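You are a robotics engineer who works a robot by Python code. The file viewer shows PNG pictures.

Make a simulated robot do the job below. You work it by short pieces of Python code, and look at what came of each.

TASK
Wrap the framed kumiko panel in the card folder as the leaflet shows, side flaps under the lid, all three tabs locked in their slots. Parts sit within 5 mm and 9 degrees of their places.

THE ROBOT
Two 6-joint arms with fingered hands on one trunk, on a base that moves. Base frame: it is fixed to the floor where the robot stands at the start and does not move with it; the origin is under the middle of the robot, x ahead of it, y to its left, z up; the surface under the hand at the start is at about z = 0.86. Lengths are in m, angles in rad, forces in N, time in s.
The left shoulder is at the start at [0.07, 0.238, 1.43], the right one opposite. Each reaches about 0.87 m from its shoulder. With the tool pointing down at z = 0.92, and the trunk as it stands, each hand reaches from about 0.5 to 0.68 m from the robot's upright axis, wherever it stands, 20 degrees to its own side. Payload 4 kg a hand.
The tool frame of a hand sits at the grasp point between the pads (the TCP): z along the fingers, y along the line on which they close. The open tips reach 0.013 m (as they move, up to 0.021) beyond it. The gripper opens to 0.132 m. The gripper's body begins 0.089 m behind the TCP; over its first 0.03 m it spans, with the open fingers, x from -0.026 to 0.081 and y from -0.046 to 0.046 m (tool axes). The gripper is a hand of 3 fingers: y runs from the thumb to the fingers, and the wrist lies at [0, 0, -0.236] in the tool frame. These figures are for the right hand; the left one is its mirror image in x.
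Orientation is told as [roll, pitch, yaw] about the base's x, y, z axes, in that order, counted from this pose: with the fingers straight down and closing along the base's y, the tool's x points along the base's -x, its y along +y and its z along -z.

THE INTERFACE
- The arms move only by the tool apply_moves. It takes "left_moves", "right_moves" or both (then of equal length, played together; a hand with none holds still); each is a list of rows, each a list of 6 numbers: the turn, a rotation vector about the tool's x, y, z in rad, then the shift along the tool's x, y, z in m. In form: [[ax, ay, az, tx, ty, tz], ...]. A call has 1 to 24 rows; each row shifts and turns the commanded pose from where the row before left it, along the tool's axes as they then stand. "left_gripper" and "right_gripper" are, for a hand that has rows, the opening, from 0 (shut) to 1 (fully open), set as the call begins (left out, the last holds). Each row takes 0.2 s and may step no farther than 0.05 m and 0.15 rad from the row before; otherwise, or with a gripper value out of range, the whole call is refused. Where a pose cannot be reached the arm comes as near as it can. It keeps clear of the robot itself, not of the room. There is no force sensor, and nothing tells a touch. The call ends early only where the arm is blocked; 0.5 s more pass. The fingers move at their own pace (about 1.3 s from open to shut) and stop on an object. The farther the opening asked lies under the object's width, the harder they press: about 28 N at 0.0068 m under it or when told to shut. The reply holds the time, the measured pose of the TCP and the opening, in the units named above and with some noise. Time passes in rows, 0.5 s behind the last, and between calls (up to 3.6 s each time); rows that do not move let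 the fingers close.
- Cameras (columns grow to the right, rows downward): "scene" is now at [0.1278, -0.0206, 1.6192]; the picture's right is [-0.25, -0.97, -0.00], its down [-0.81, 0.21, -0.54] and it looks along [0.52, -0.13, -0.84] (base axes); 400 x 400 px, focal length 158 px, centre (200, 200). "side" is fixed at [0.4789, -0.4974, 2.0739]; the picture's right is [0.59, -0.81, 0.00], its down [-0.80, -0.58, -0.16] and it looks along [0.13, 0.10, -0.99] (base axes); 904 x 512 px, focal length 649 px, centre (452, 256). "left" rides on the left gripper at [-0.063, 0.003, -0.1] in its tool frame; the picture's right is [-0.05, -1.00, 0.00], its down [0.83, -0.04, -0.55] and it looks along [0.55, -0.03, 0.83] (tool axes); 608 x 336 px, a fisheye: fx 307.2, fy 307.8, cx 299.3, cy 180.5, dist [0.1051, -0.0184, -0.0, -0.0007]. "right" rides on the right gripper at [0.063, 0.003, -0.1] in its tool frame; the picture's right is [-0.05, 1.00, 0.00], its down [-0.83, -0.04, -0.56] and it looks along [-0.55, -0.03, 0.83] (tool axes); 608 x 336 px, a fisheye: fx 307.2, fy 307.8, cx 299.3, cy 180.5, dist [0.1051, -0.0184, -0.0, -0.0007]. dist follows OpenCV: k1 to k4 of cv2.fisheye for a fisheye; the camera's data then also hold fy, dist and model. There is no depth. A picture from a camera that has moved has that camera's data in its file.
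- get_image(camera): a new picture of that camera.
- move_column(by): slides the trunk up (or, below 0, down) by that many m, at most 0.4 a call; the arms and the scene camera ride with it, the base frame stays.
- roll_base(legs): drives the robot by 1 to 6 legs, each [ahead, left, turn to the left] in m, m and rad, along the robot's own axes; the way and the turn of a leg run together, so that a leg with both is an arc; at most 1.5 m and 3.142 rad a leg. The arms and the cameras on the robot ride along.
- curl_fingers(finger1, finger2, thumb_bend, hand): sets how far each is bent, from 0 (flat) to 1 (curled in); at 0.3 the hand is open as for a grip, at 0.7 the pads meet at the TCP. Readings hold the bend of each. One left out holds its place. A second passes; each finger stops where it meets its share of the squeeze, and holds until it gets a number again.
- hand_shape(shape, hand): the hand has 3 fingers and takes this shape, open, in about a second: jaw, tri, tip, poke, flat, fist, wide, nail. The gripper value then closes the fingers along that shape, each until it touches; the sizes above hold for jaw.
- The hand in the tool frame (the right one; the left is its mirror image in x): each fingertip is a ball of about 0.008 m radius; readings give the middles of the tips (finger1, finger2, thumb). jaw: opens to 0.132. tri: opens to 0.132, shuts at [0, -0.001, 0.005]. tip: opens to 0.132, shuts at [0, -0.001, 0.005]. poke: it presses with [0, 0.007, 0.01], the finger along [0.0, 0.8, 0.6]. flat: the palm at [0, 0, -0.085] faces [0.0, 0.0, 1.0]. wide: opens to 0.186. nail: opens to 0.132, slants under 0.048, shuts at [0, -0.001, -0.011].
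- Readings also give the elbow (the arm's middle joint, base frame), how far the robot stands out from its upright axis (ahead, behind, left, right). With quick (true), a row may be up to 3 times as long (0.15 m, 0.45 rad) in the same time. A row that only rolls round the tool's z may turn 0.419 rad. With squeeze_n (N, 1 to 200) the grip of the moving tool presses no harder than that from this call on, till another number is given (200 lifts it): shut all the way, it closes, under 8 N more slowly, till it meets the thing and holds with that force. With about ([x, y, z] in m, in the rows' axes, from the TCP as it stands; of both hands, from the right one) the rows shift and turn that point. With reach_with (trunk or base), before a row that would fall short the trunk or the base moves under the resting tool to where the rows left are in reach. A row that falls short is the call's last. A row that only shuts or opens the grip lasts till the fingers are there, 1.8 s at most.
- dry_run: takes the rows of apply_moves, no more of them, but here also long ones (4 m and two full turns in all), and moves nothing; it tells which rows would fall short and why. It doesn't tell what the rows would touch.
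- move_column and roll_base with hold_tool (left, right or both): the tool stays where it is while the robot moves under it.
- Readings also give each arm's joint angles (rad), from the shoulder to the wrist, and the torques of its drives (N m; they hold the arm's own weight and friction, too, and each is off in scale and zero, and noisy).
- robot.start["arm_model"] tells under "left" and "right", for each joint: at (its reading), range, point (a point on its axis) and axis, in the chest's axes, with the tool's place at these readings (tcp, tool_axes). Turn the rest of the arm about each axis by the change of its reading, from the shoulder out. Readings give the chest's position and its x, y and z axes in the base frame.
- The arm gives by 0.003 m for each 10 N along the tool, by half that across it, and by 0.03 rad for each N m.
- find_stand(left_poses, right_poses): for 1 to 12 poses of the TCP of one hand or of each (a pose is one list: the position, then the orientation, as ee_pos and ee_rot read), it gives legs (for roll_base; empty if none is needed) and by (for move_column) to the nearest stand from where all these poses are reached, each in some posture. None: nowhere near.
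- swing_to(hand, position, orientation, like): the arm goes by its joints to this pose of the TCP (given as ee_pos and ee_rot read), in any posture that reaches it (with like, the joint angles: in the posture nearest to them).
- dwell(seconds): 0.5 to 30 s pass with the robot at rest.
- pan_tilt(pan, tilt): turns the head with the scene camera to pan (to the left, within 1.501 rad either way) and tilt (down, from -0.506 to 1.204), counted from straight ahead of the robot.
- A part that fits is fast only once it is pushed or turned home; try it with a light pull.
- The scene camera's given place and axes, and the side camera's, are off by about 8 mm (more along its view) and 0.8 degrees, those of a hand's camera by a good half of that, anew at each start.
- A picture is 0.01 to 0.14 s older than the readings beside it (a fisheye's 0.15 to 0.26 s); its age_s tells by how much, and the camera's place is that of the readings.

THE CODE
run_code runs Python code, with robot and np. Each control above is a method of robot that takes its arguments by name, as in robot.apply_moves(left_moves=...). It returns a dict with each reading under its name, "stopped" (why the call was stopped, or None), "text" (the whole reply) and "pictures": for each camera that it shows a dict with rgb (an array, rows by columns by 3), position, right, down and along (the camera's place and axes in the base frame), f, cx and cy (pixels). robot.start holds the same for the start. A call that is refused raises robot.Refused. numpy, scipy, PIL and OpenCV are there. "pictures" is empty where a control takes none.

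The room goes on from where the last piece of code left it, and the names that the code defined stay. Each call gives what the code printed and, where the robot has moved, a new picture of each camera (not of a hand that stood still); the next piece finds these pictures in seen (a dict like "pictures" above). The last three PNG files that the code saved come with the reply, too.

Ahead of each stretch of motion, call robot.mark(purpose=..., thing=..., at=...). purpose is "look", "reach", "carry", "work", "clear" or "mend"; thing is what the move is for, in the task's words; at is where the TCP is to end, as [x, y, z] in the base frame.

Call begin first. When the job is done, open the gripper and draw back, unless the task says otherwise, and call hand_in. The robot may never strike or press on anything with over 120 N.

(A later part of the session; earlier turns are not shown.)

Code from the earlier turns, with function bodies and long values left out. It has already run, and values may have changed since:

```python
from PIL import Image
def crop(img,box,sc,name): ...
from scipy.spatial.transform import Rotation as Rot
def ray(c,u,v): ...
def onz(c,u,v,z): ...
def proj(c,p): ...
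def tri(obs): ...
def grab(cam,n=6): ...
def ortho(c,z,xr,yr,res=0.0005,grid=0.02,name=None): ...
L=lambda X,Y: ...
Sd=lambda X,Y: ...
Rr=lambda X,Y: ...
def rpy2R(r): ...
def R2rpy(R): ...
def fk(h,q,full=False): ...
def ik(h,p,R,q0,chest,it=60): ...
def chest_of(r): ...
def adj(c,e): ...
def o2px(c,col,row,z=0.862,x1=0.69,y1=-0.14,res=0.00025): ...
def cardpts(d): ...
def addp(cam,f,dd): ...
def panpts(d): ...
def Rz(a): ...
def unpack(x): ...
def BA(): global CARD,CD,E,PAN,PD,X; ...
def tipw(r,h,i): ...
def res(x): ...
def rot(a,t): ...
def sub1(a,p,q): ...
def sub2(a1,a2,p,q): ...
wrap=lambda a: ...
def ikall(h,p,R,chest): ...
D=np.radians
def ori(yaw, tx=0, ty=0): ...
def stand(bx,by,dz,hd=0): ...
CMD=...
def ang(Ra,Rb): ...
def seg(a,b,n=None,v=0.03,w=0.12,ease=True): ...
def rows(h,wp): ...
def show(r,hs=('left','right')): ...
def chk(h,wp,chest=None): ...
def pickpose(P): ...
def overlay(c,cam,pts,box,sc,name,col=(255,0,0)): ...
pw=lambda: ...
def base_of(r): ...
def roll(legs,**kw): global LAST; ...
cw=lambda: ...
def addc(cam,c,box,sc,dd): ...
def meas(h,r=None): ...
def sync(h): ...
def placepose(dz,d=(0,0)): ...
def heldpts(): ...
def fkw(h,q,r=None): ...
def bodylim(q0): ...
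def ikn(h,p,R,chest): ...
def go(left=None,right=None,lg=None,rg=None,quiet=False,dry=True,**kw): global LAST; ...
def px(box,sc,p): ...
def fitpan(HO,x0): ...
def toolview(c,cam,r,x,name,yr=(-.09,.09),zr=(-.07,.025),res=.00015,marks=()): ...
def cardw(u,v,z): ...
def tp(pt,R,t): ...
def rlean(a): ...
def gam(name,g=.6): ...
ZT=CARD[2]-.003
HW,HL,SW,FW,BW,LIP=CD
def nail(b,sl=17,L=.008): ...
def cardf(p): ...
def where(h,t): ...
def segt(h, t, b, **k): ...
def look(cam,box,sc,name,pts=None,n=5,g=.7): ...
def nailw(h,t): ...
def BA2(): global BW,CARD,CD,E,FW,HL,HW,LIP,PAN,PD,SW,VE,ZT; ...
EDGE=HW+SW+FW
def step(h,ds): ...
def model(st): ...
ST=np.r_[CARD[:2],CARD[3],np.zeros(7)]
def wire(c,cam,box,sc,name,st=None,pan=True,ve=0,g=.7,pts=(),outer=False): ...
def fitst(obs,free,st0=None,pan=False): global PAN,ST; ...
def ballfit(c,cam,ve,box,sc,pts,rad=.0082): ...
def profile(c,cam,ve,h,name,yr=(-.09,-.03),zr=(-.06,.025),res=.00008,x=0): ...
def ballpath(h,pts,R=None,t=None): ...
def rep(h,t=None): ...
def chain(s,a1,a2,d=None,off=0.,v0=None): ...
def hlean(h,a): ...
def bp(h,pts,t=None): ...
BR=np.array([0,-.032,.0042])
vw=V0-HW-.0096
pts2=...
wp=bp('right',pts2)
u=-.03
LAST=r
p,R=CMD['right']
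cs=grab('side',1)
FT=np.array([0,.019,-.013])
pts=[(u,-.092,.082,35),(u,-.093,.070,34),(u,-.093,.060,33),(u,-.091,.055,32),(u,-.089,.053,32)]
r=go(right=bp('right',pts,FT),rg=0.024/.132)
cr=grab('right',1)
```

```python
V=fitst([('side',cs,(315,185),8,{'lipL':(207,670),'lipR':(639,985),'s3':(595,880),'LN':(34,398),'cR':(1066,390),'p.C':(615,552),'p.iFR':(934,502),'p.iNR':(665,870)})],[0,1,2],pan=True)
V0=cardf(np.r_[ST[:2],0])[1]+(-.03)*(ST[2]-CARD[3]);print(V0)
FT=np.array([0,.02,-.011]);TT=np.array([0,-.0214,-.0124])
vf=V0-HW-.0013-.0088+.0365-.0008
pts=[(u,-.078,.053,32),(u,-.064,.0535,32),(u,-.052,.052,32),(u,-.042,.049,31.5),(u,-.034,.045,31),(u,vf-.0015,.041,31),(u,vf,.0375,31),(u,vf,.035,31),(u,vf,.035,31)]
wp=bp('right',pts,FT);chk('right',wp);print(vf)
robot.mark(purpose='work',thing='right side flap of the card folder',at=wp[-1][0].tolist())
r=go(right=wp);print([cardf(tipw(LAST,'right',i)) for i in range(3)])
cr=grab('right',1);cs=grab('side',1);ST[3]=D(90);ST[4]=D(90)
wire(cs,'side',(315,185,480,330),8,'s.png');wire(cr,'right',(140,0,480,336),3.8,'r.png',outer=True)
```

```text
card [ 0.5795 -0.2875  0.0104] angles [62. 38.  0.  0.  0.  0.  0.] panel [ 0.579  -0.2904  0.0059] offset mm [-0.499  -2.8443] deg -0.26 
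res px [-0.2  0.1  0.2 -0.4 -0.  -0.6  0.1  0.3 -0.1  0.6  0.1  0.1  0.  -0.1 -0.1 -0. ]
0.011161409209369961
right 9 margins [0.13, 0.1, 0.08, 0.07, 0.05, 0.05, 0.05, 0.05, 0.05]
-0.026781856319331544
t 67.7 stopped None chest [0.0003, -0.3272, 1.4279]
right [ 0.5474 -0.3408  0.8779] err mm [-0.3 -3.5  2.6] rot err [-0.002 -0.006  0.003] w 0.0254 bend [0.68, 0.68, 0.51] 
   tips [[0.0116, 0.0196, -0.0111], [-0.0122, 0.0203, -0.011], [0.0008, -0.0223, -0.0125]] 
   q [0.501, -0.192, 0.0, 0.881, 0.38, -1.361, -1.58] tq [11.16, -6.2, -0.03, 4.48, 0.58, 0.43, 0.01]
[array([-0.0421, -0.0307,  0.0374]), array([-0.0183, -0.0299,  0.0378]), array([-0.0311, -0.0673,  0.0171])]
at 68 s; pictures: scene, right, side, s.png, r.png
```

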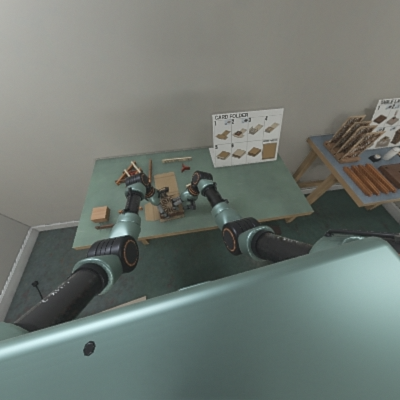

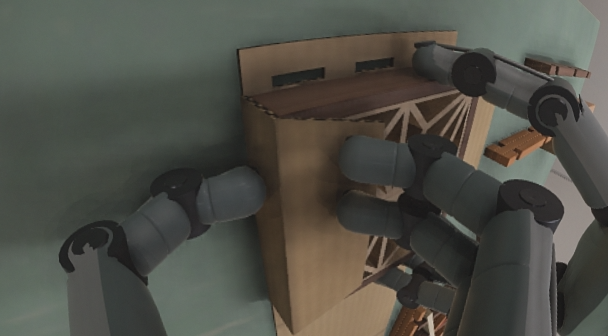

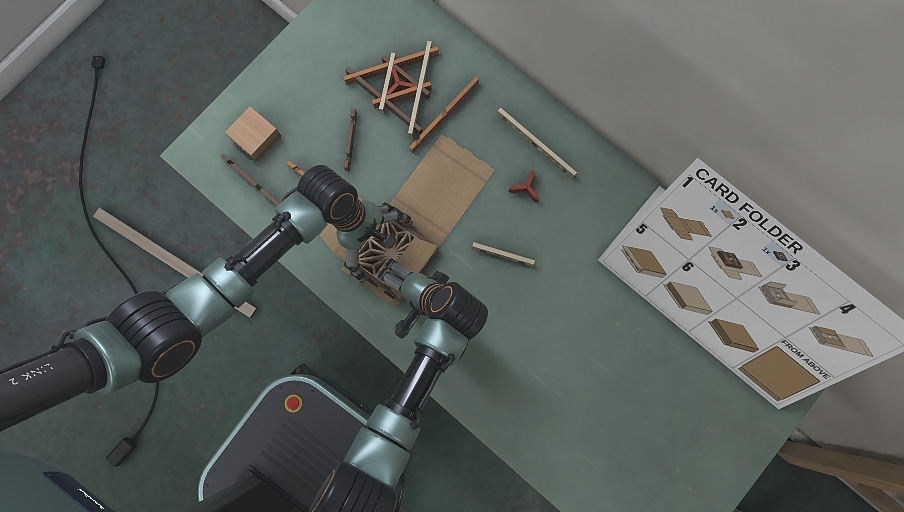

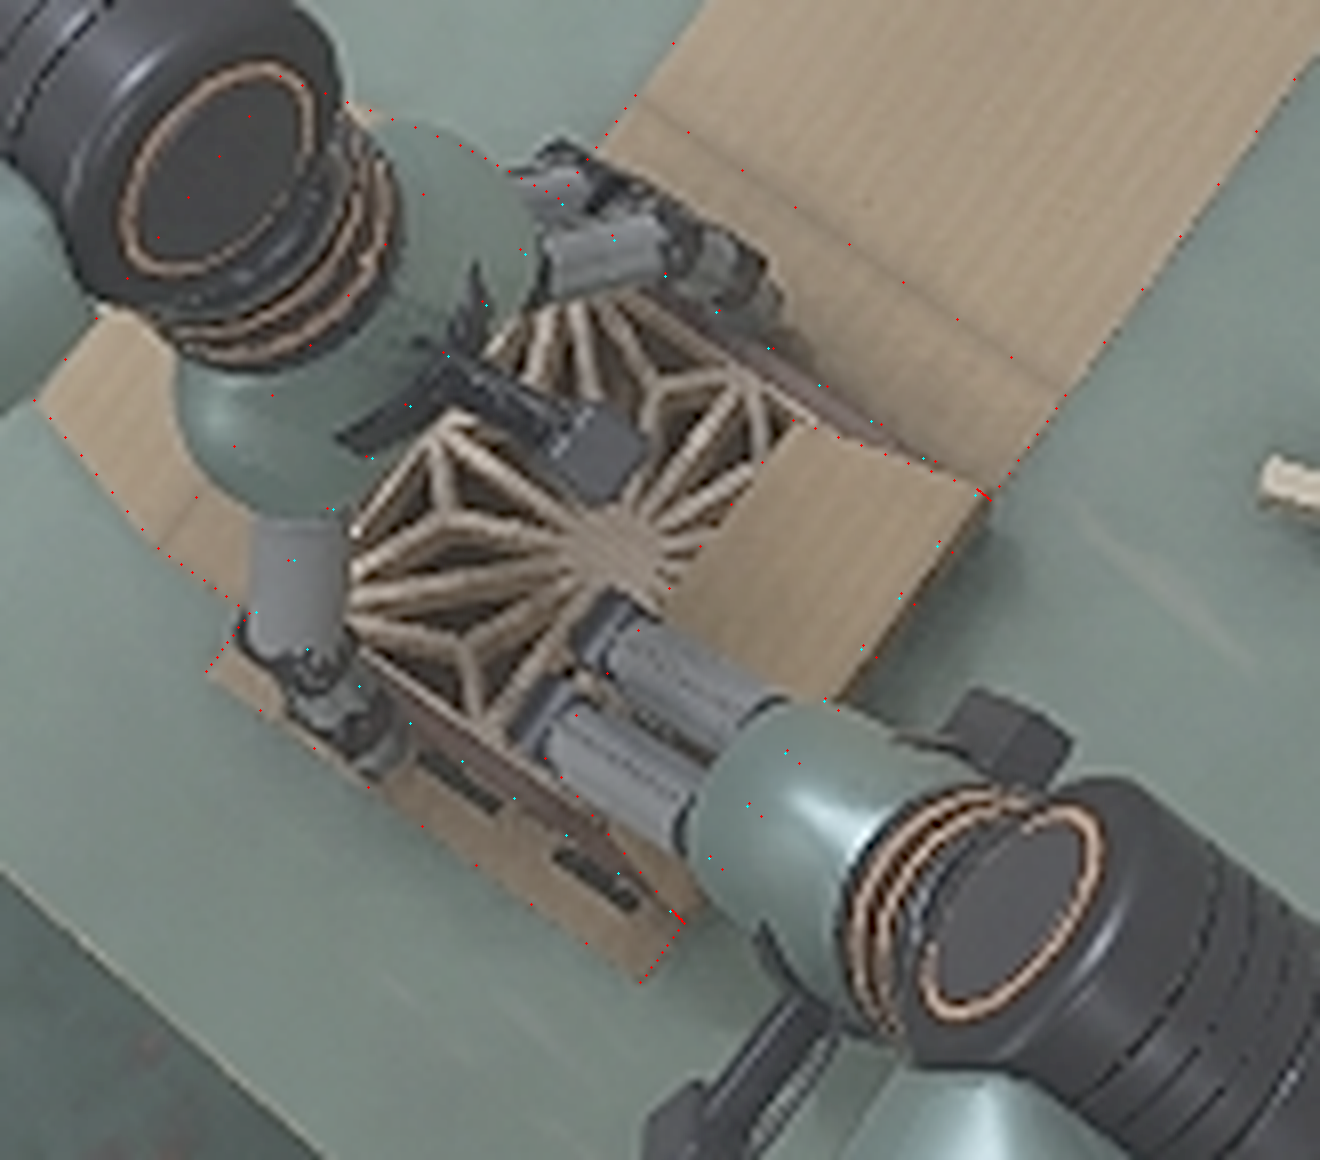

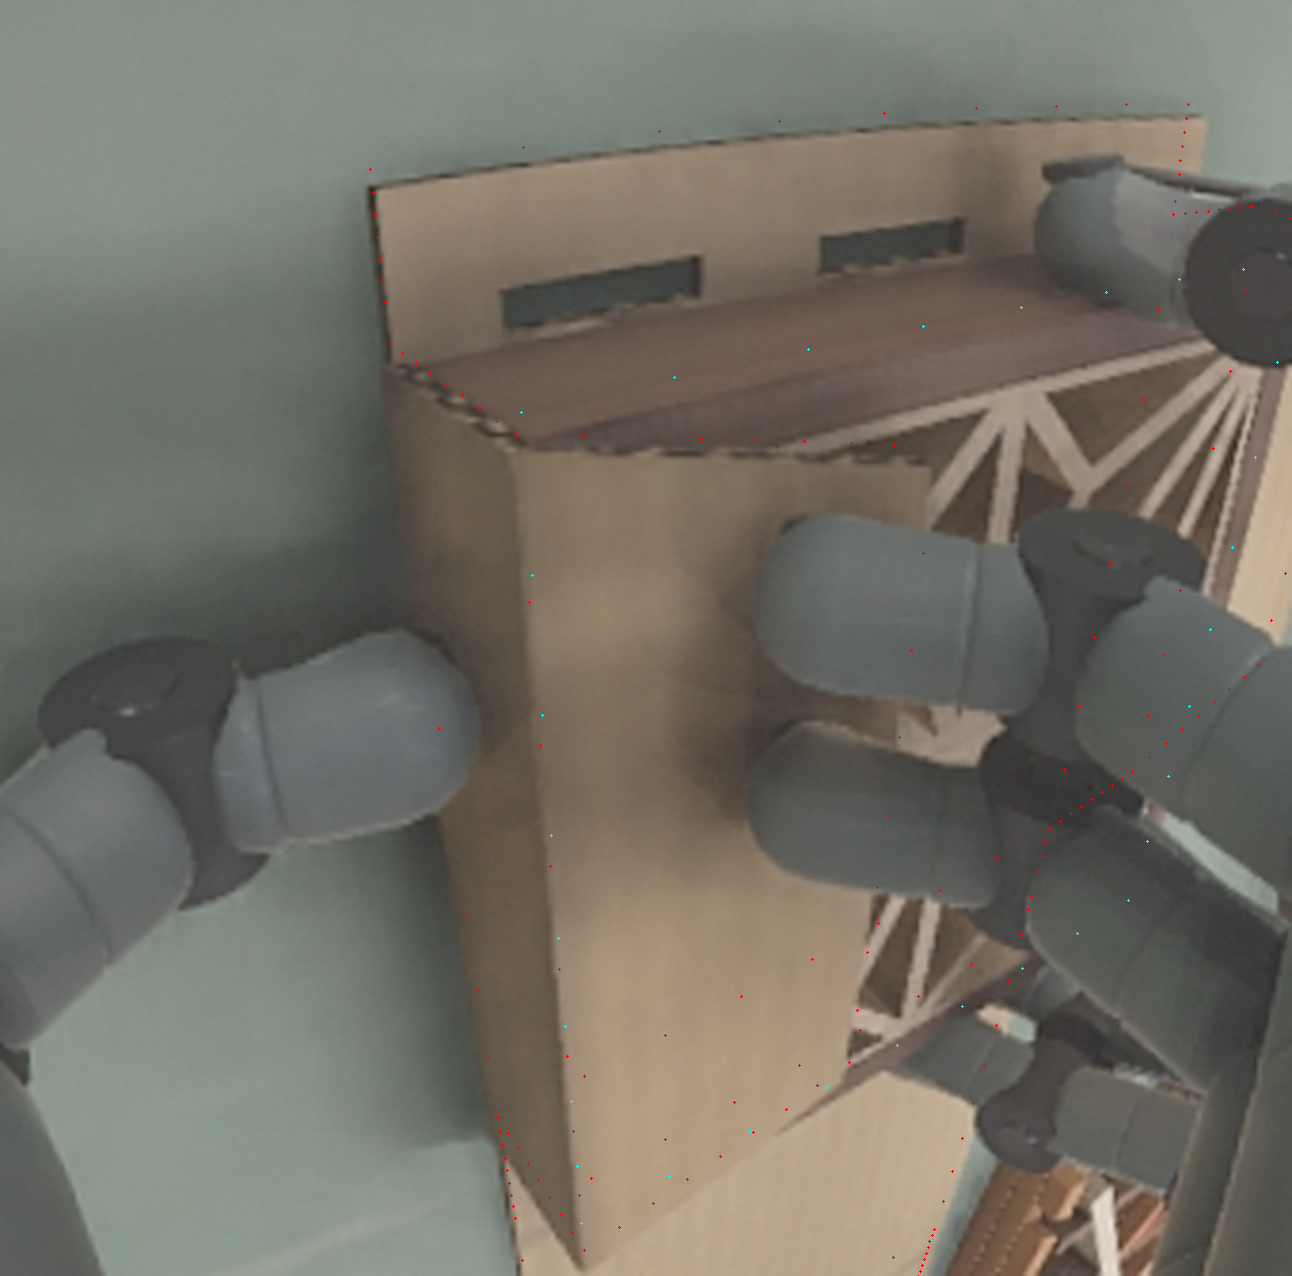

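```python
robot.mark(purpose='clear',thing='framed kumiko panel',at=cardw(0,.055,ZT+.075).tolist())
r=robot.hand_shape(shape='nail',hand='left');LAST=r
p,R=CMD['left'];offL=np.array([.0041,-.0013,.0004]);CMD['left']=(p+offL,Rot.from_rotvec([.003,-.005,0]).as_matrix()@R);p,R=CMD['left']
a=(p-R[:,2]*.058+[0,.008,0],R)
r=go(left=seg(CMD['left'],a,n=4),right=step('right',[(0,-.7,-.7),(0,-.3,-.7)]))
uL=-.017;VE_L=V0+EDGE
hv=bp('left',[(uL,VE_L+.018,.030,9)],TT)[0]
mid=(hv[0]+[0,0,.035],hv[1])
wp=seg(a,mid,n=14);wp=[(q+[0,.02*np.sin(np.pi*(i+1)/14),.008*np.sin(np.pi*(i+1)/14)],Q) for i,(q,Q) in enumerate(wp)]+seg(mid,hv,n=4)+[hv]
chk('left',wp)
robot.mark(purpose='reach',thing='left side flap of the card folder',at=hv[0].tolist())
r=go(left=wp,lg=.024/.132,squeeze_n=200);print([cardf(tipw(LAST,'left',i)) for i in range(3)])
cl=grab('left',3);cs=grab('side',3)
wire(cs,'side',(300,170,465,315),8,'s.png');wire(cl,'left',(130,0,470,336),3.8,'l.png',pts=[tipw(LAST,'left',i) for i in range(3)])
```

```text
t 70.5 stopped None chest [0.0011, -0.3269, 1.4283]
left [ 0.5764 -0.2474  0.9332] err mm [-0.6 -2.5 -1.2] rot err [0.    0.001 0.001] w 0.1318 bend [0.3, 0.3, 0.3] 
   tips [[-0.0123, 0.0738, 0.005], [0.012, 0.0739, 0.005], [0.0001, -0.0752, 0.0039]] 
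   q [0.546, -0.168, 0.0, 1.066, 0.171, -1.583, 0.099] tq [15.72, -2.16, 0.95, 6.05, 0.44, 0.06, -0.03]
right [ 0.5484 -0.3396  0.8792] err mm [ 0.7 -1.3  5.3] rot err [ 0.008 -0.008  0.003] w 0.0243 bend [0.68, 0.68, 0.52] 
   tips [[0.0121, 0.0207, -0.0116], [-0.0124, 0.0192, -0.0101], [0.0006, -0.0216, -0.0122]] 
   q [0.503, -0.19, 0.0, 0.88, 0.387, -1.36, -1.583] tq [9.07, -3.62, -0.06, 3.77, -0.32, 0.38, 0.0]
left 19 margins [0.1, 0.11, 0.12, 0.14, 0.15, 0.16, 0.17, 0.17, 0.17, 0.17, 0.17, 0.16, 0.16, 0.15, 0.15, 0.16, 0.16, 0.16, 0.16]
t 74.8 stopped None chest [-0.0002, -0.3267, 1.4282]
left [ 0.5557 -0.1555  0.8821] err mm [-1.3  1.2  1. ] rot err [-0.007  0.002  0.003] w 0.0231 bend [0.68, 0.68, 0.52] 
   tips [[-0.0117, 0.0201, -0.0113], [0.012, 0.0201, -0.0112], [0.0006, -0.0211, -0.0113]] 
   q [0.469, -0.058, 0.0, 1.065, 0.112, -1.527, -1.527] tq [14.14, -0.6, 0.87, 6.39, 0.36, -0.08, -0.05]
[array([-0.0299,  0.1253,  0.0365]), array([-0.0062,  0.1254,  0.0364]), array([-0.0178,  0.166 ,  0.0298])]
at 75 s; pictures: scene, left, side, s.png, l.png
```

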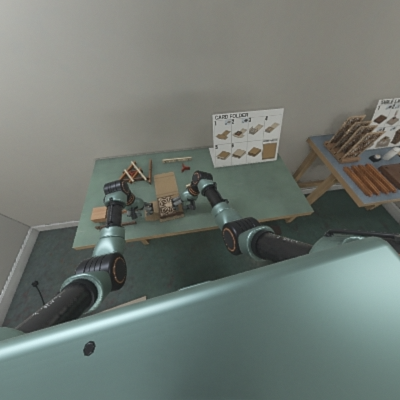

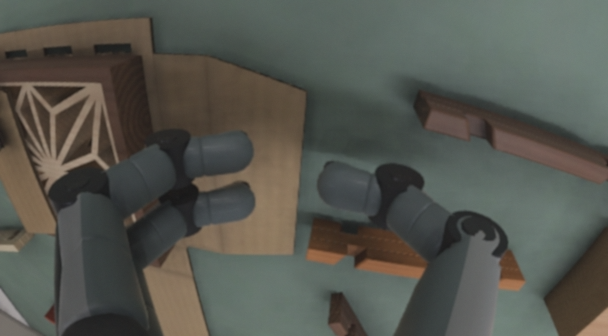

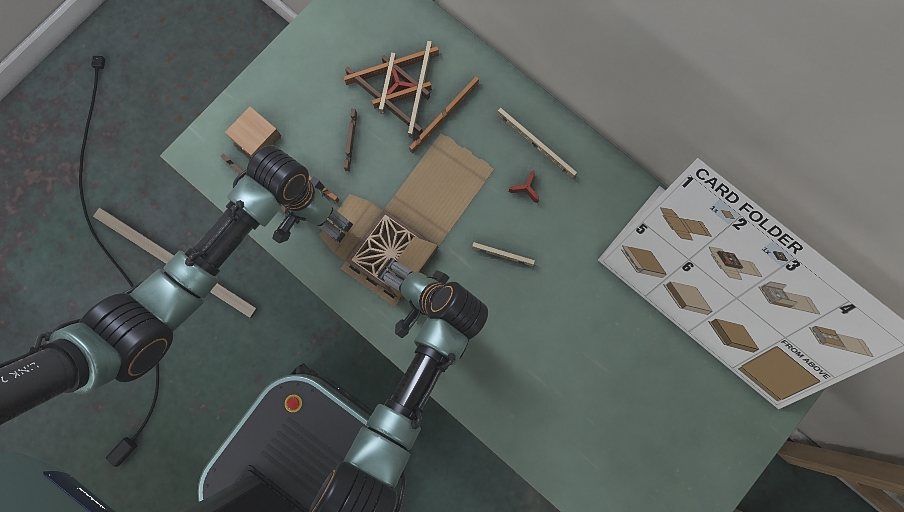

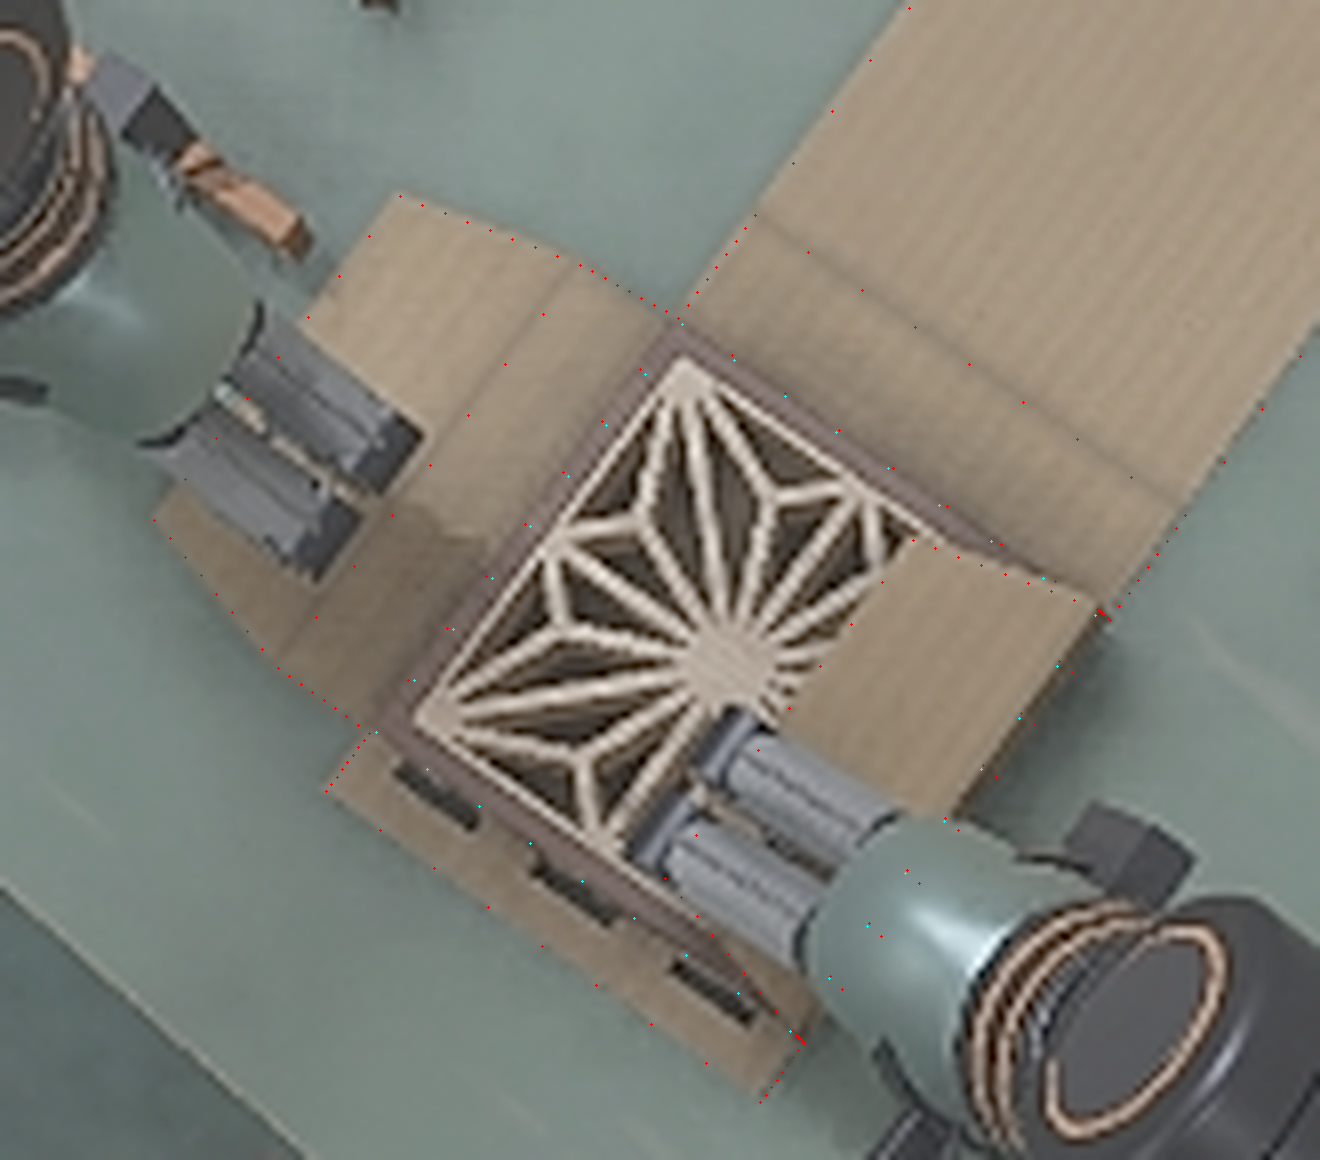

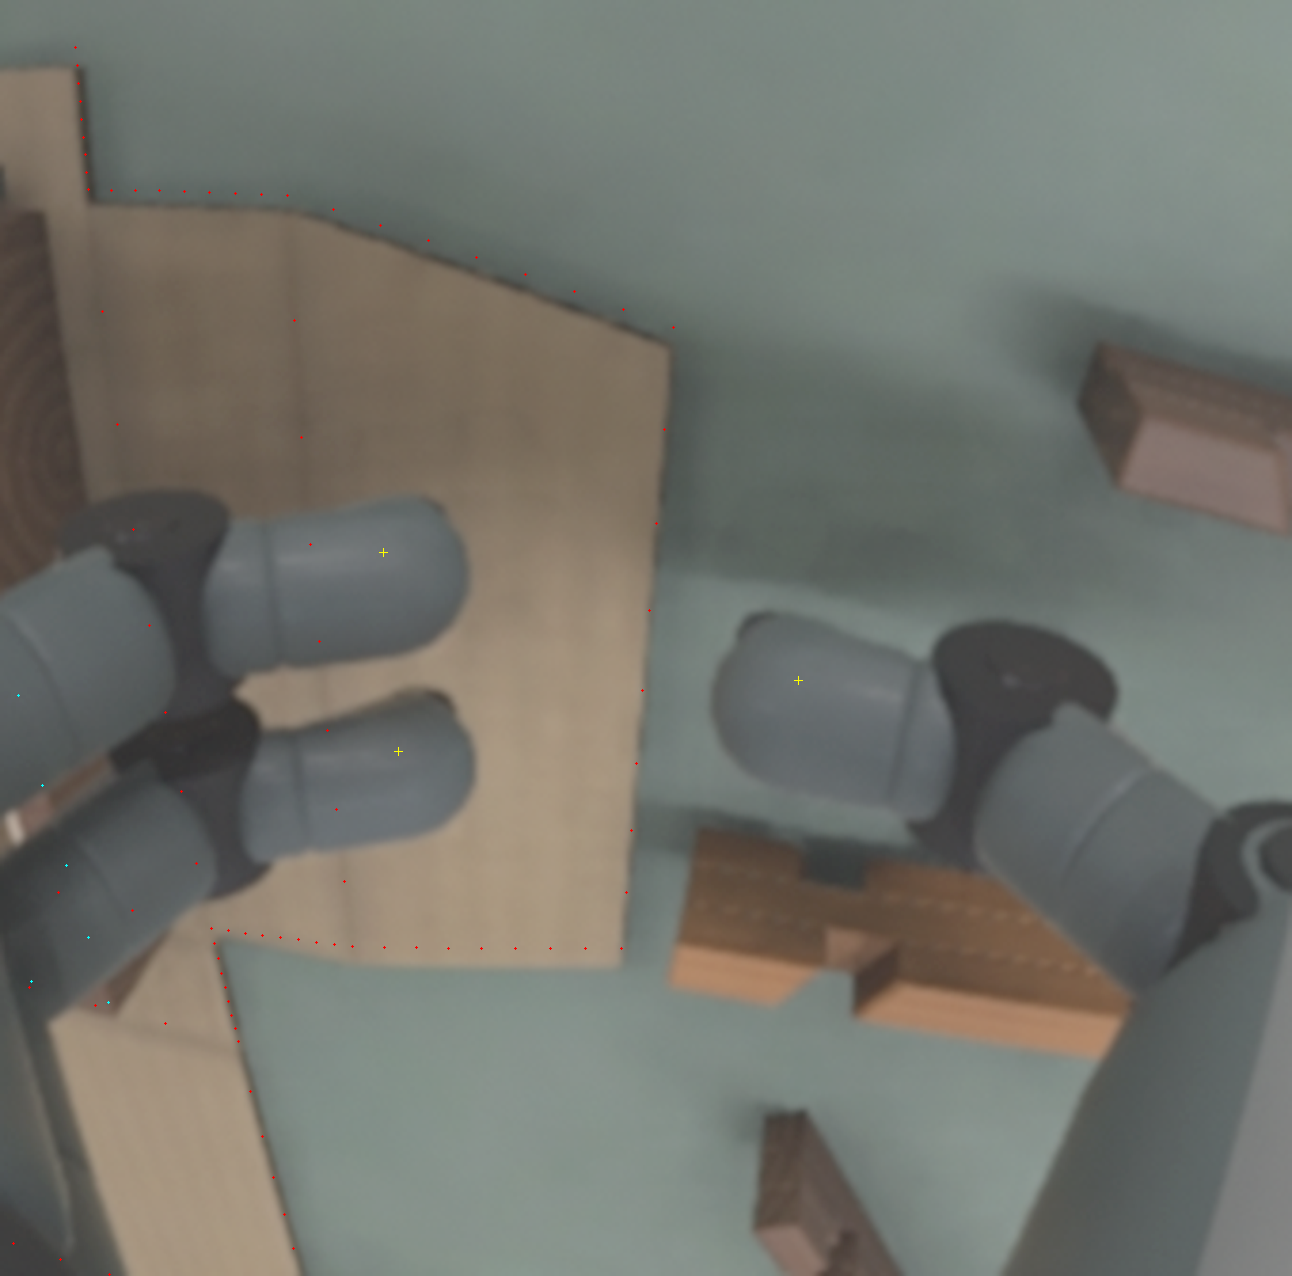

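```python
TL=np.array([0,-.0211,-.0113]);vmL=.147-FW
pts=[(uL,.163,.021,9),(uL,.160,.012,9),(uL,.158,.0075,9),(uL,.155,.007,9),(uL,.152,.007,9),(uL,.1495,.007,9),(uL,.1485,.008,9)]
for th in (4,9,15,22,30,38,47,56,65):
    t=D(th);ov=np.interp(th,[0,30,65],[.005,.005,.0045]);ln=9+th*.05
    e=np.array([vmL,.0017])+(FW-ov)*np.array([np.cos(t),np.sin(t)])+[.0064+th*6e-6,.0079-th*5e-6];pts.append((uL,e[0],e[1],ln))
print(np.round(pts,4));wp=bp('left',pts,TL);chk('left',wp)
robot.mark(purpose='work',thing='left side flap of the card folder',at=wp[-1][0].tolist())
r=go(left=wp);rep('left',TL);show(r,['right'])
cl=grab('left',1);cs=grab('side',1);ST[6]=D(62)
wire(cs,'side',(300,170,465,315),8,'s.png');wire(cl,'left',(130,0,470,336),3.8,'l.png')
```

```text
[[-0.017   0.163   0.021   9.    ]
 [-0.017   0.16    0.012   9.    ]
 [-0.017   0.158   0.0075  9.    ]
 [-0.017   0.155   0.007   9.    ]
 [-0.017   0.152   0.007   9.    ]
 [-0.017   0.1495  0.007   9.    ]
 [-0.017   0.1485  0.008   9.    ]
 [-0.017   0.1483  0.0124  9.2   ]
 [-0.017   0.148   0.0159  9.45  ]
 [-0.017   0.1471  0.02    9.75  ]
 [-0.017   0.1456  0.0247 10.1   ]
 [-0.017   0.1432  0.0297 10.5   ]
 [-0.017   0.1401  0.0344 10.9   ]
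 [-0.017   0.136   0.0392 11.35  ]
 [-0.017   0.1311  0.0432 11.8   ]
 [-0.017   0.1256  0.0464 12.25  ]]
left 16 margins [0.16, 0.16, 0.16, 0.15, 0.15, 0.14, 0.14, 0.14, 0.14, 0.14, 0.14, 0.13, 0.13, 0.12, 0.11, 0.11]
t 78.5 stopped None chest [-0.0007, -0.3268, 1.4282]
left [ 0.5571 -0.1968  0.9024] err mm [-0.7 -0.6  2.5] rot err [-0.002 -0.    -0.002] w 0.023 bend [0.68, 0.68, 0.54] 
   tips [[-0.0117, 0.0201, -0.0113], [0.012, 0.0201, -0.0112], [0.0, -0.0175, -0.0129]] 
   q [0.476, -0.119, 0.0, 1.107, 0.11, -1.569, -1.499] tq [13.47, -2.15, 0.83, 5.09, 0.69, 0.01, -0.04]
left ball meas [-0.0177  0.1251  0.0489] cmd [-0.017   0.1256  0.0464]
t 78.5 stopped None chest [-0.0007, -0.3268, 1.4282]
right [ 0.5485 -0.3402  0.8793] err mm [ 0.8 -1.9  5.4] rot err [ 0.004 -0.006  0.001] w 0.024 bend [0.68, 0.68, 0.52] 
   tips [[0.012, 0.0195, -0.0114], [-0.0123, 0.0214, -0.0102], [0.0006, -0.0216, -0.0122]] 
   q [0.503, -0.19, 0.0, 0.878, 0.387, -1.358, -1.581] tq [9.49, -4.3, -0.19, 3.61, -0.15, 0.21, -0.06]
at 79 s; pictures: scene, left, side, s.png, l.png
```

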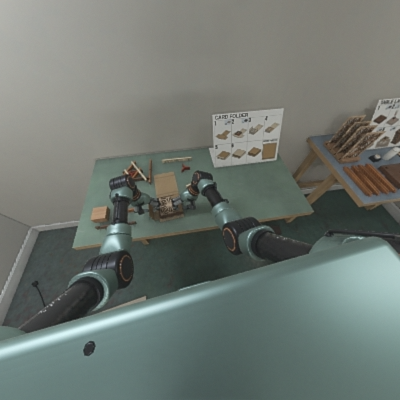

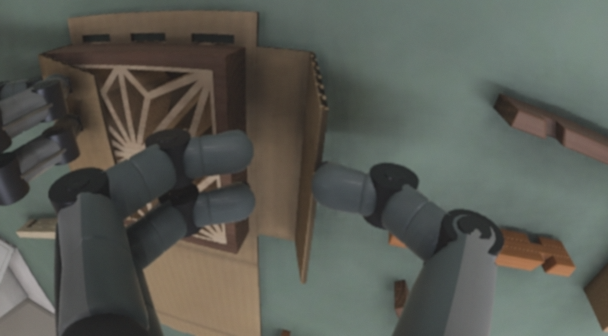

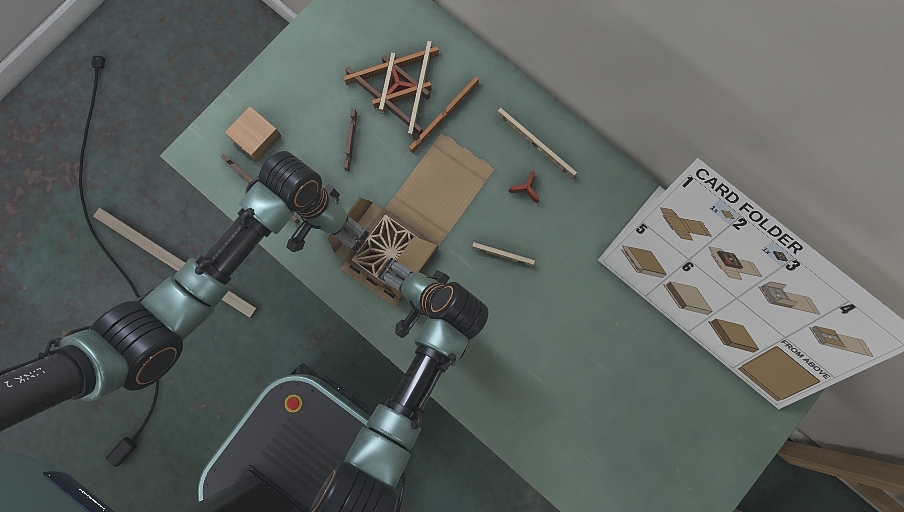

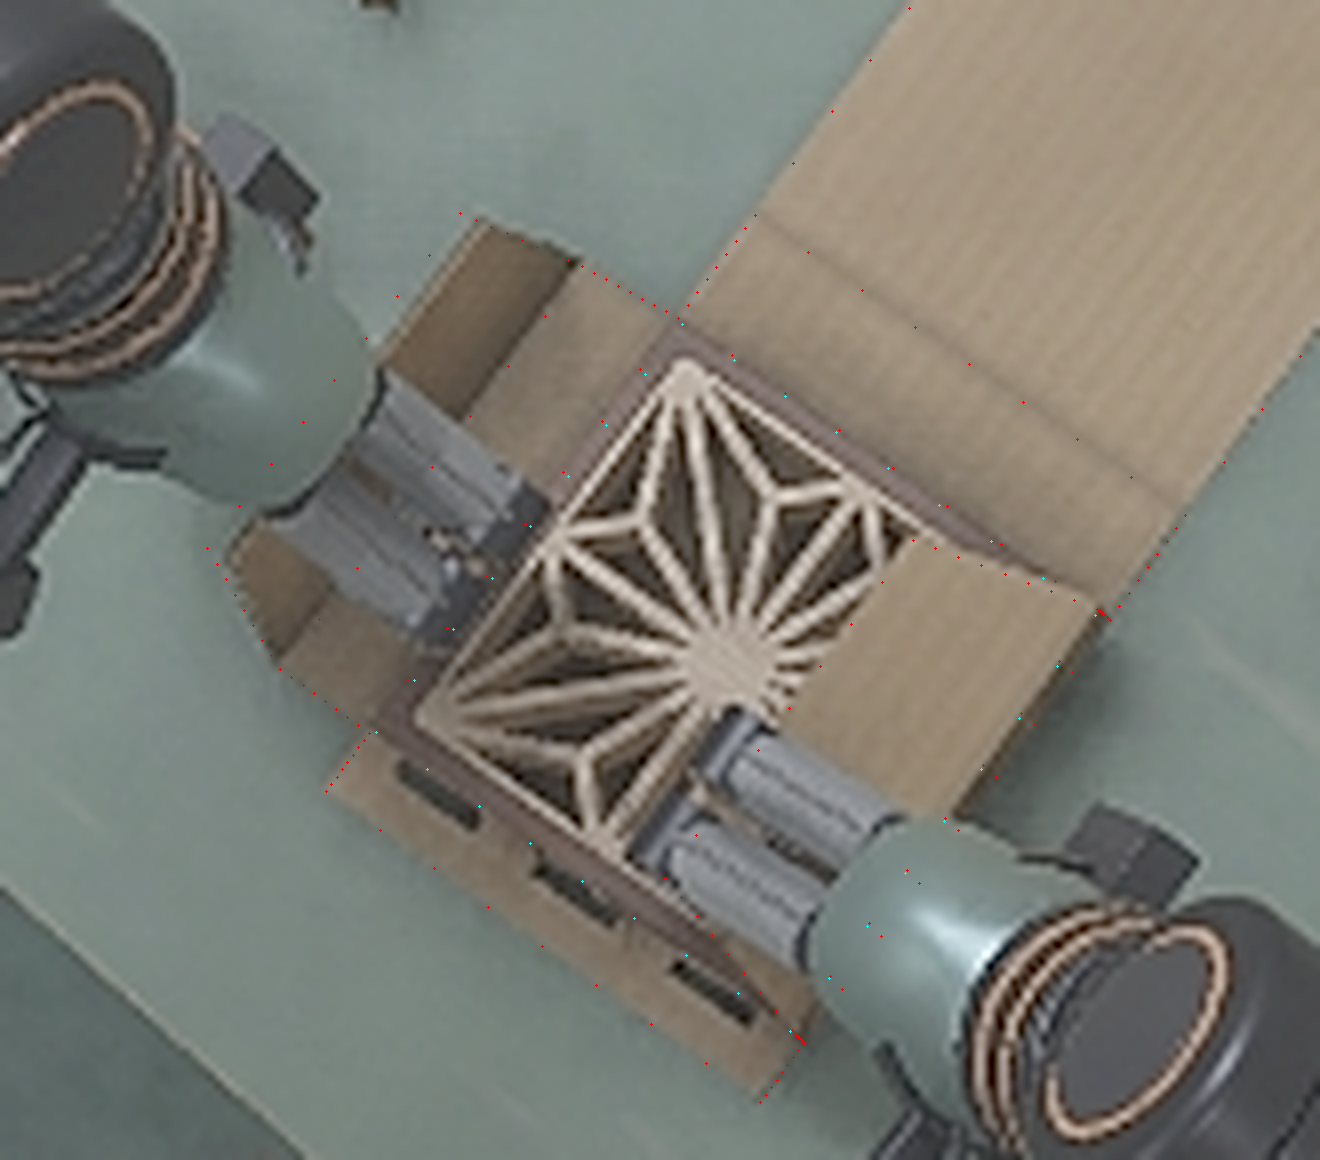

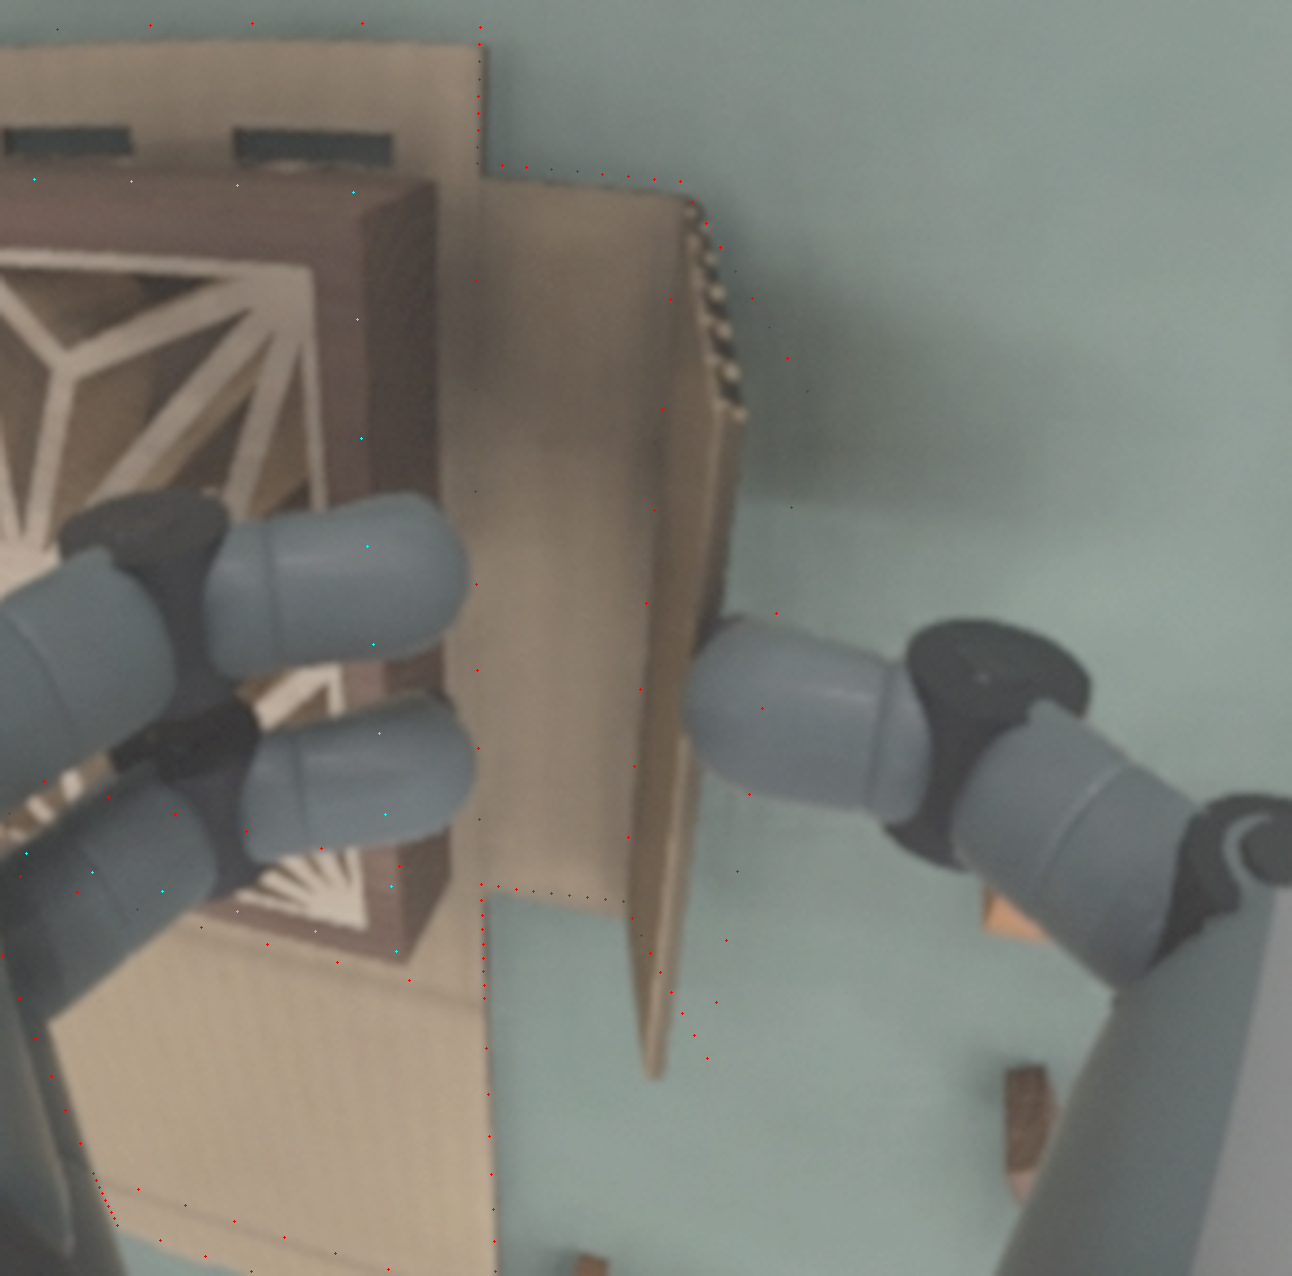

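```python
print(TT,TL,FT,BR)
cs=grab('side');cl=grab('left');cr=grab('right');cc=grab('scene')
wire(cs,'side',(300,170,465,315),6,'a.png')
crop(cl['rgb'],(0,0,608,336),2,'b.png');crop(cr['rgb'],(0,0,608,336),2,'c.png')
show(LAST)
```

```text
[ 0.     -0.0214 -0.0124] [ 0.     -0.0211 -0.0113] [ 0.     0.02  -0.011] [ 0.     -0.032   0.0042]
t 78.5 stopped None chest [-0.0007, -0.3268, 1.4282]
left [ 0.5571 -0.1968  0.9024] err mm [-0.7 -0.6  2.5] rot err [-0.002 -0.    -0.002] w 0.023 bend [0.68, 0.68, 0.54] 
   tips [[-0.0117, 0.0201, -0.0113], [0.012, 0.0201, -0.0112], [0.0, -0.0175, -0.0129]] 
   q [0.476, -0.119, 0.0, 1.107, 0.11, -1.569, -1.499] tq [13.47, -2.15, 0.83, 5.09, 0.69, 0.01, -0.04]
right [ 0.5485 -0.3402  0.8793] err mm [ 0.8 -1.9  5.4] rot err [ 0.004 -0.006  0.001] w 0.024 bend [0.68, 0.68, 0.52] 
   tips [[0.012, 0.0195, -0.0114], [-0.0123, 0.0214, -0.0102], [0.0006, -0.0216, -0.0122]] 
   q [0.503, -0.19, 0.0, 0.878, 0.387, -1.358, -1.581] tq [9.49, -4.3, -0.19, 3.61, -0.15, 0.21, -0.06]
at 79 s; pictures: a.png, b.png, c.png
```

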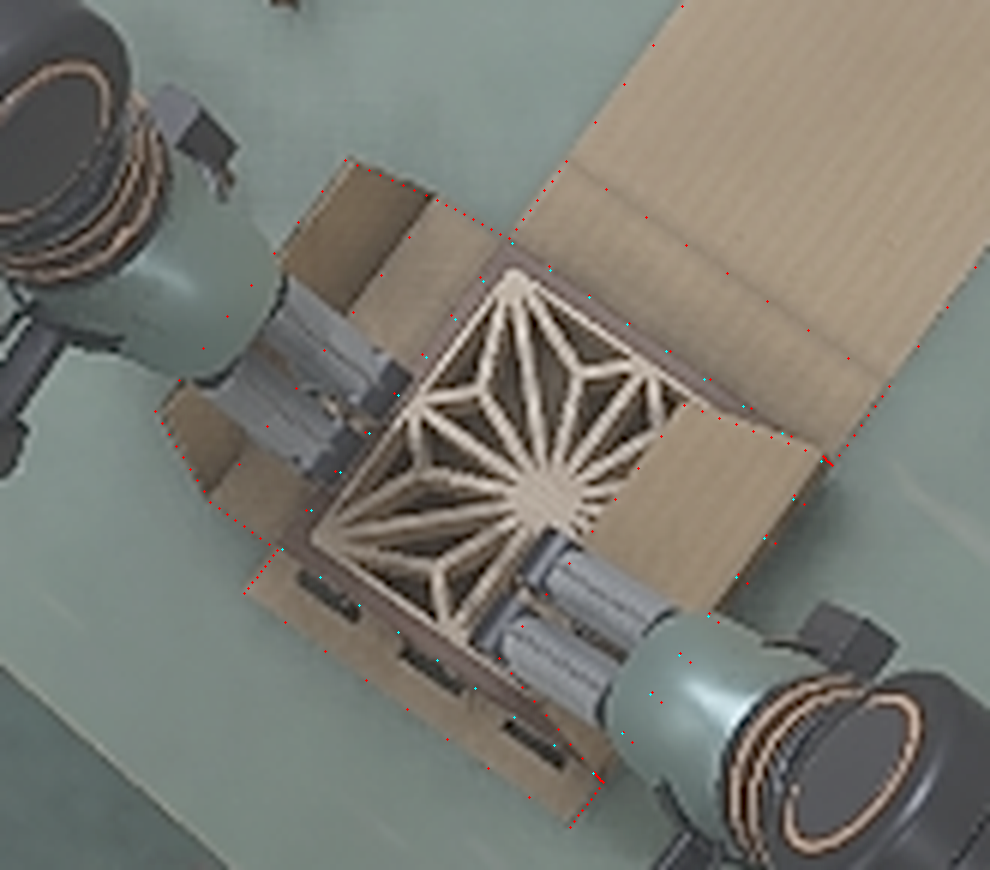

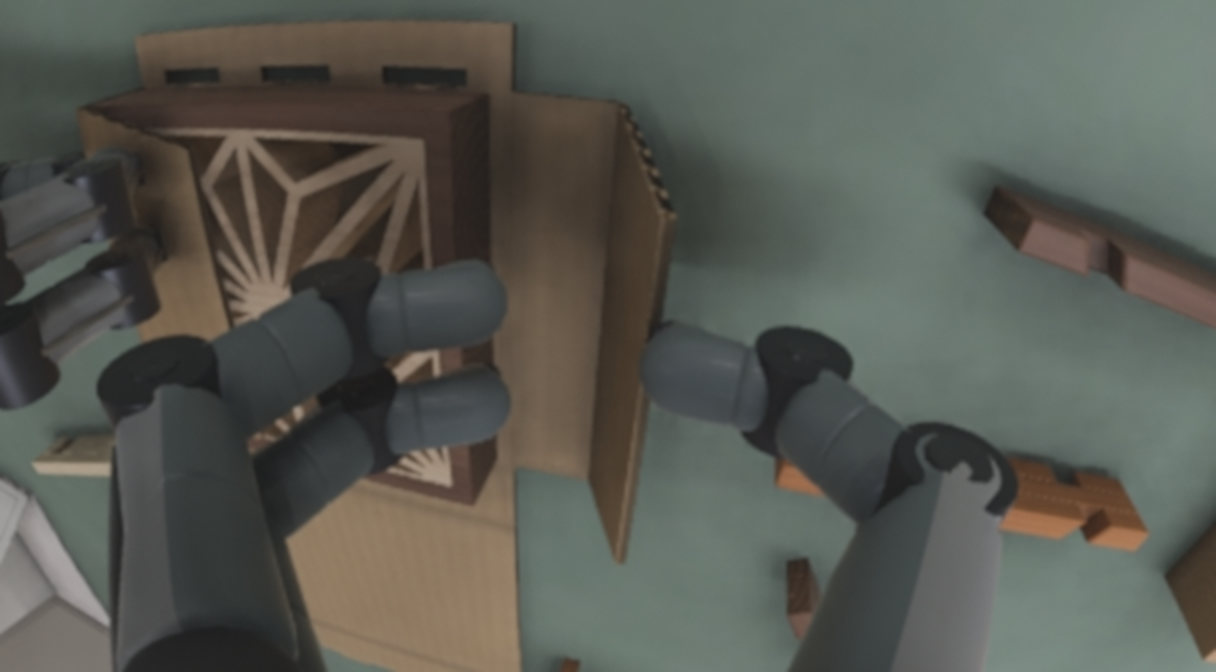

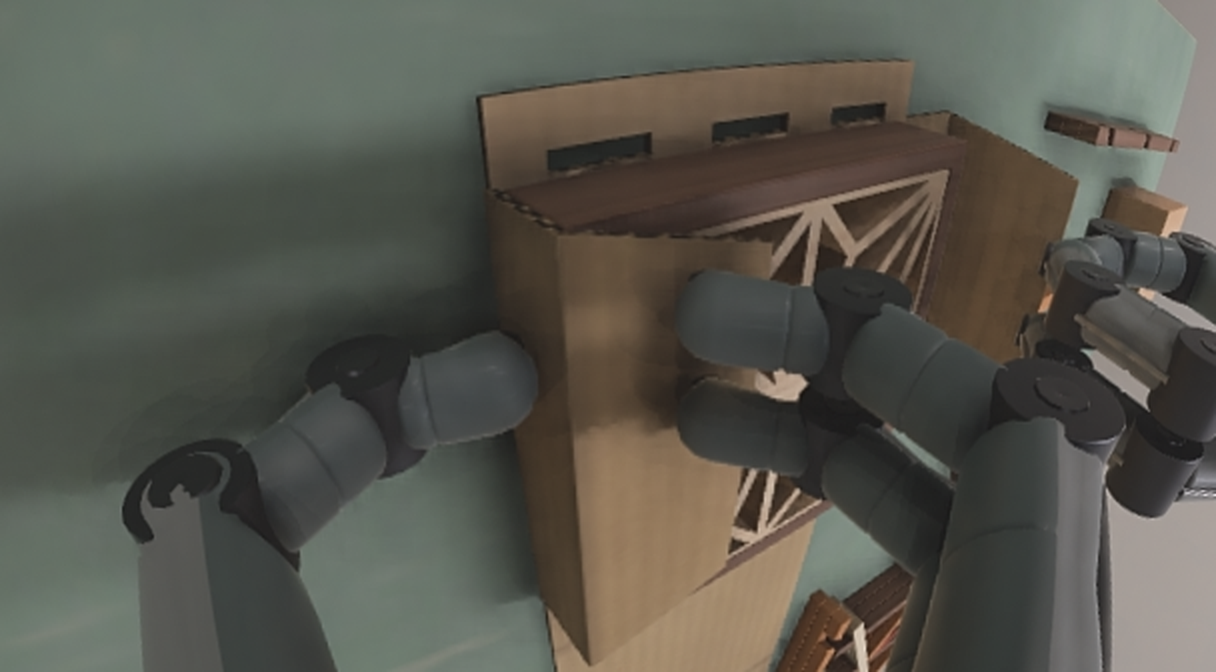

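```python
for h in ('left','right'):
    print(h,[(j['range']) for j in robot.start['arm_model'][h]['joints']] if 'joints' in robot.start['arm_model'][h] else robot.start['arm_model'][h])
print({k:v for k,v in LAST.items() if k not in ('pictures','text') and 'left_' not in k and 'right_' not in k})
crop(cc['rgb'],(0,0,400,400),2.5,'a.png');Image.fromarray(cs['rgb']).save('b.png')
```

```text
left {'at': [0.79325, -0.32568, 0.0, 1.0355, -0.23562, -1.84673, 1.74166], 'range': [[-1.15192, 2.96706], [-0.40143, 2.56563], [0.0, 0.0], [0.03491, 2.51327], [-2.86234, 2.86234], [-2.00713, 2.00713], [-3.00197, 3.00197]], 'point': [[0.0659, 0.1694, 0.0004], [0.0659, 0.2392, 0.0004], [0.131, 0.2084, -0.0633], [0.3038, 0.1364, -0.1905], [0.4062, 0.1117, -0.1905], [0.6093, 0.0768, -0.1311], [0.6096, 0.0767, -0.1861]], 'axis': [[0.0, -1.0, 0.0011], [0.6994, 0.0008, 0.7147], [0.0, 0.0, 0.0], [-0.2287, -0.9472, 0.2248], [-0.947, 0.1629, -0.2769], [-0.1696, -0.9855, 0.0005], [-0.0046, 0.0013, 1.0]], 'slides': [False, False, False, False, False, False, False], 'tcp': [0.6104, 0.0765, -0.3675], 'tool_axes': [[-1.0, -0.0005, -0.0046], [-0.0005, 1.0, -0.0013], [0.0046, -0.0013, -1.0]]}
right {'at': [-0.50004, 2.49704, 0.0, 2.21133, -1.08996, 0.63565, 2.21831], 'range': [[-1.15192, 2.96706], [-0.40143, 2.56563], [0.0, 0.0], [0.03491, 2.51327], [-2.86234, 2.86234], [-2.00713, 2.00713], [-3.00197, 3.00197]], 'point': [[0.0659, -0.1663, 0.0008], [0.0659, -0.2361, 0.0009], [0.1025, -0.2938, 0.0685], [0.2144, -0.4285, 0.212], [0.2874, -0.4067, 0.1393], [0.3897, -0.3299, -0.0328], [0.3899, -0.3299, -0.0878]], 'axis': [[0.0, -1.0, 0.0011], [-0.8789, 0.0005, 0.4769], [0.0, 0.0, 0.0], [0.2865, 0.7999, 0.5272], [0.4768, 0.3582, -0.8027], [-0.6042, 0.7968, -0.0033], [0.0046, -0.0006, -1.0]], 'slides': [False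, False, False, False, False, False, False], 'tcp': [0.3908, -0.33, -0.2692], 'tool_axes': [[-1.0, -0.0011, -0.0046], [-0.0011, 1.0, -0.0006], [0.0046, -0.0006, -1.0]]}
{'stopped': None, 'time': 78.5, "left joints allow a turn about the tool's z of": [1.396, -4.363], 'trunk travel left (down, up)': [-0.875, 0.065], 'robot x, y, heading': [-0.0046, -0.327, -0.001], 'stands out': [0.598, 0.261, 0.298, 0.302], 'chest position': [-0.0007, -0.3268, 1.4282], 'chest axes': [[1.0, 0.0002, -0.0014], [-0.0002, 1.0, 0.0002], [0.0014, -0.0002, 1.0]], 'head pan, tilt': [-0.253, 0.997]}
at 79 s; pictures: a.png, b.png
```

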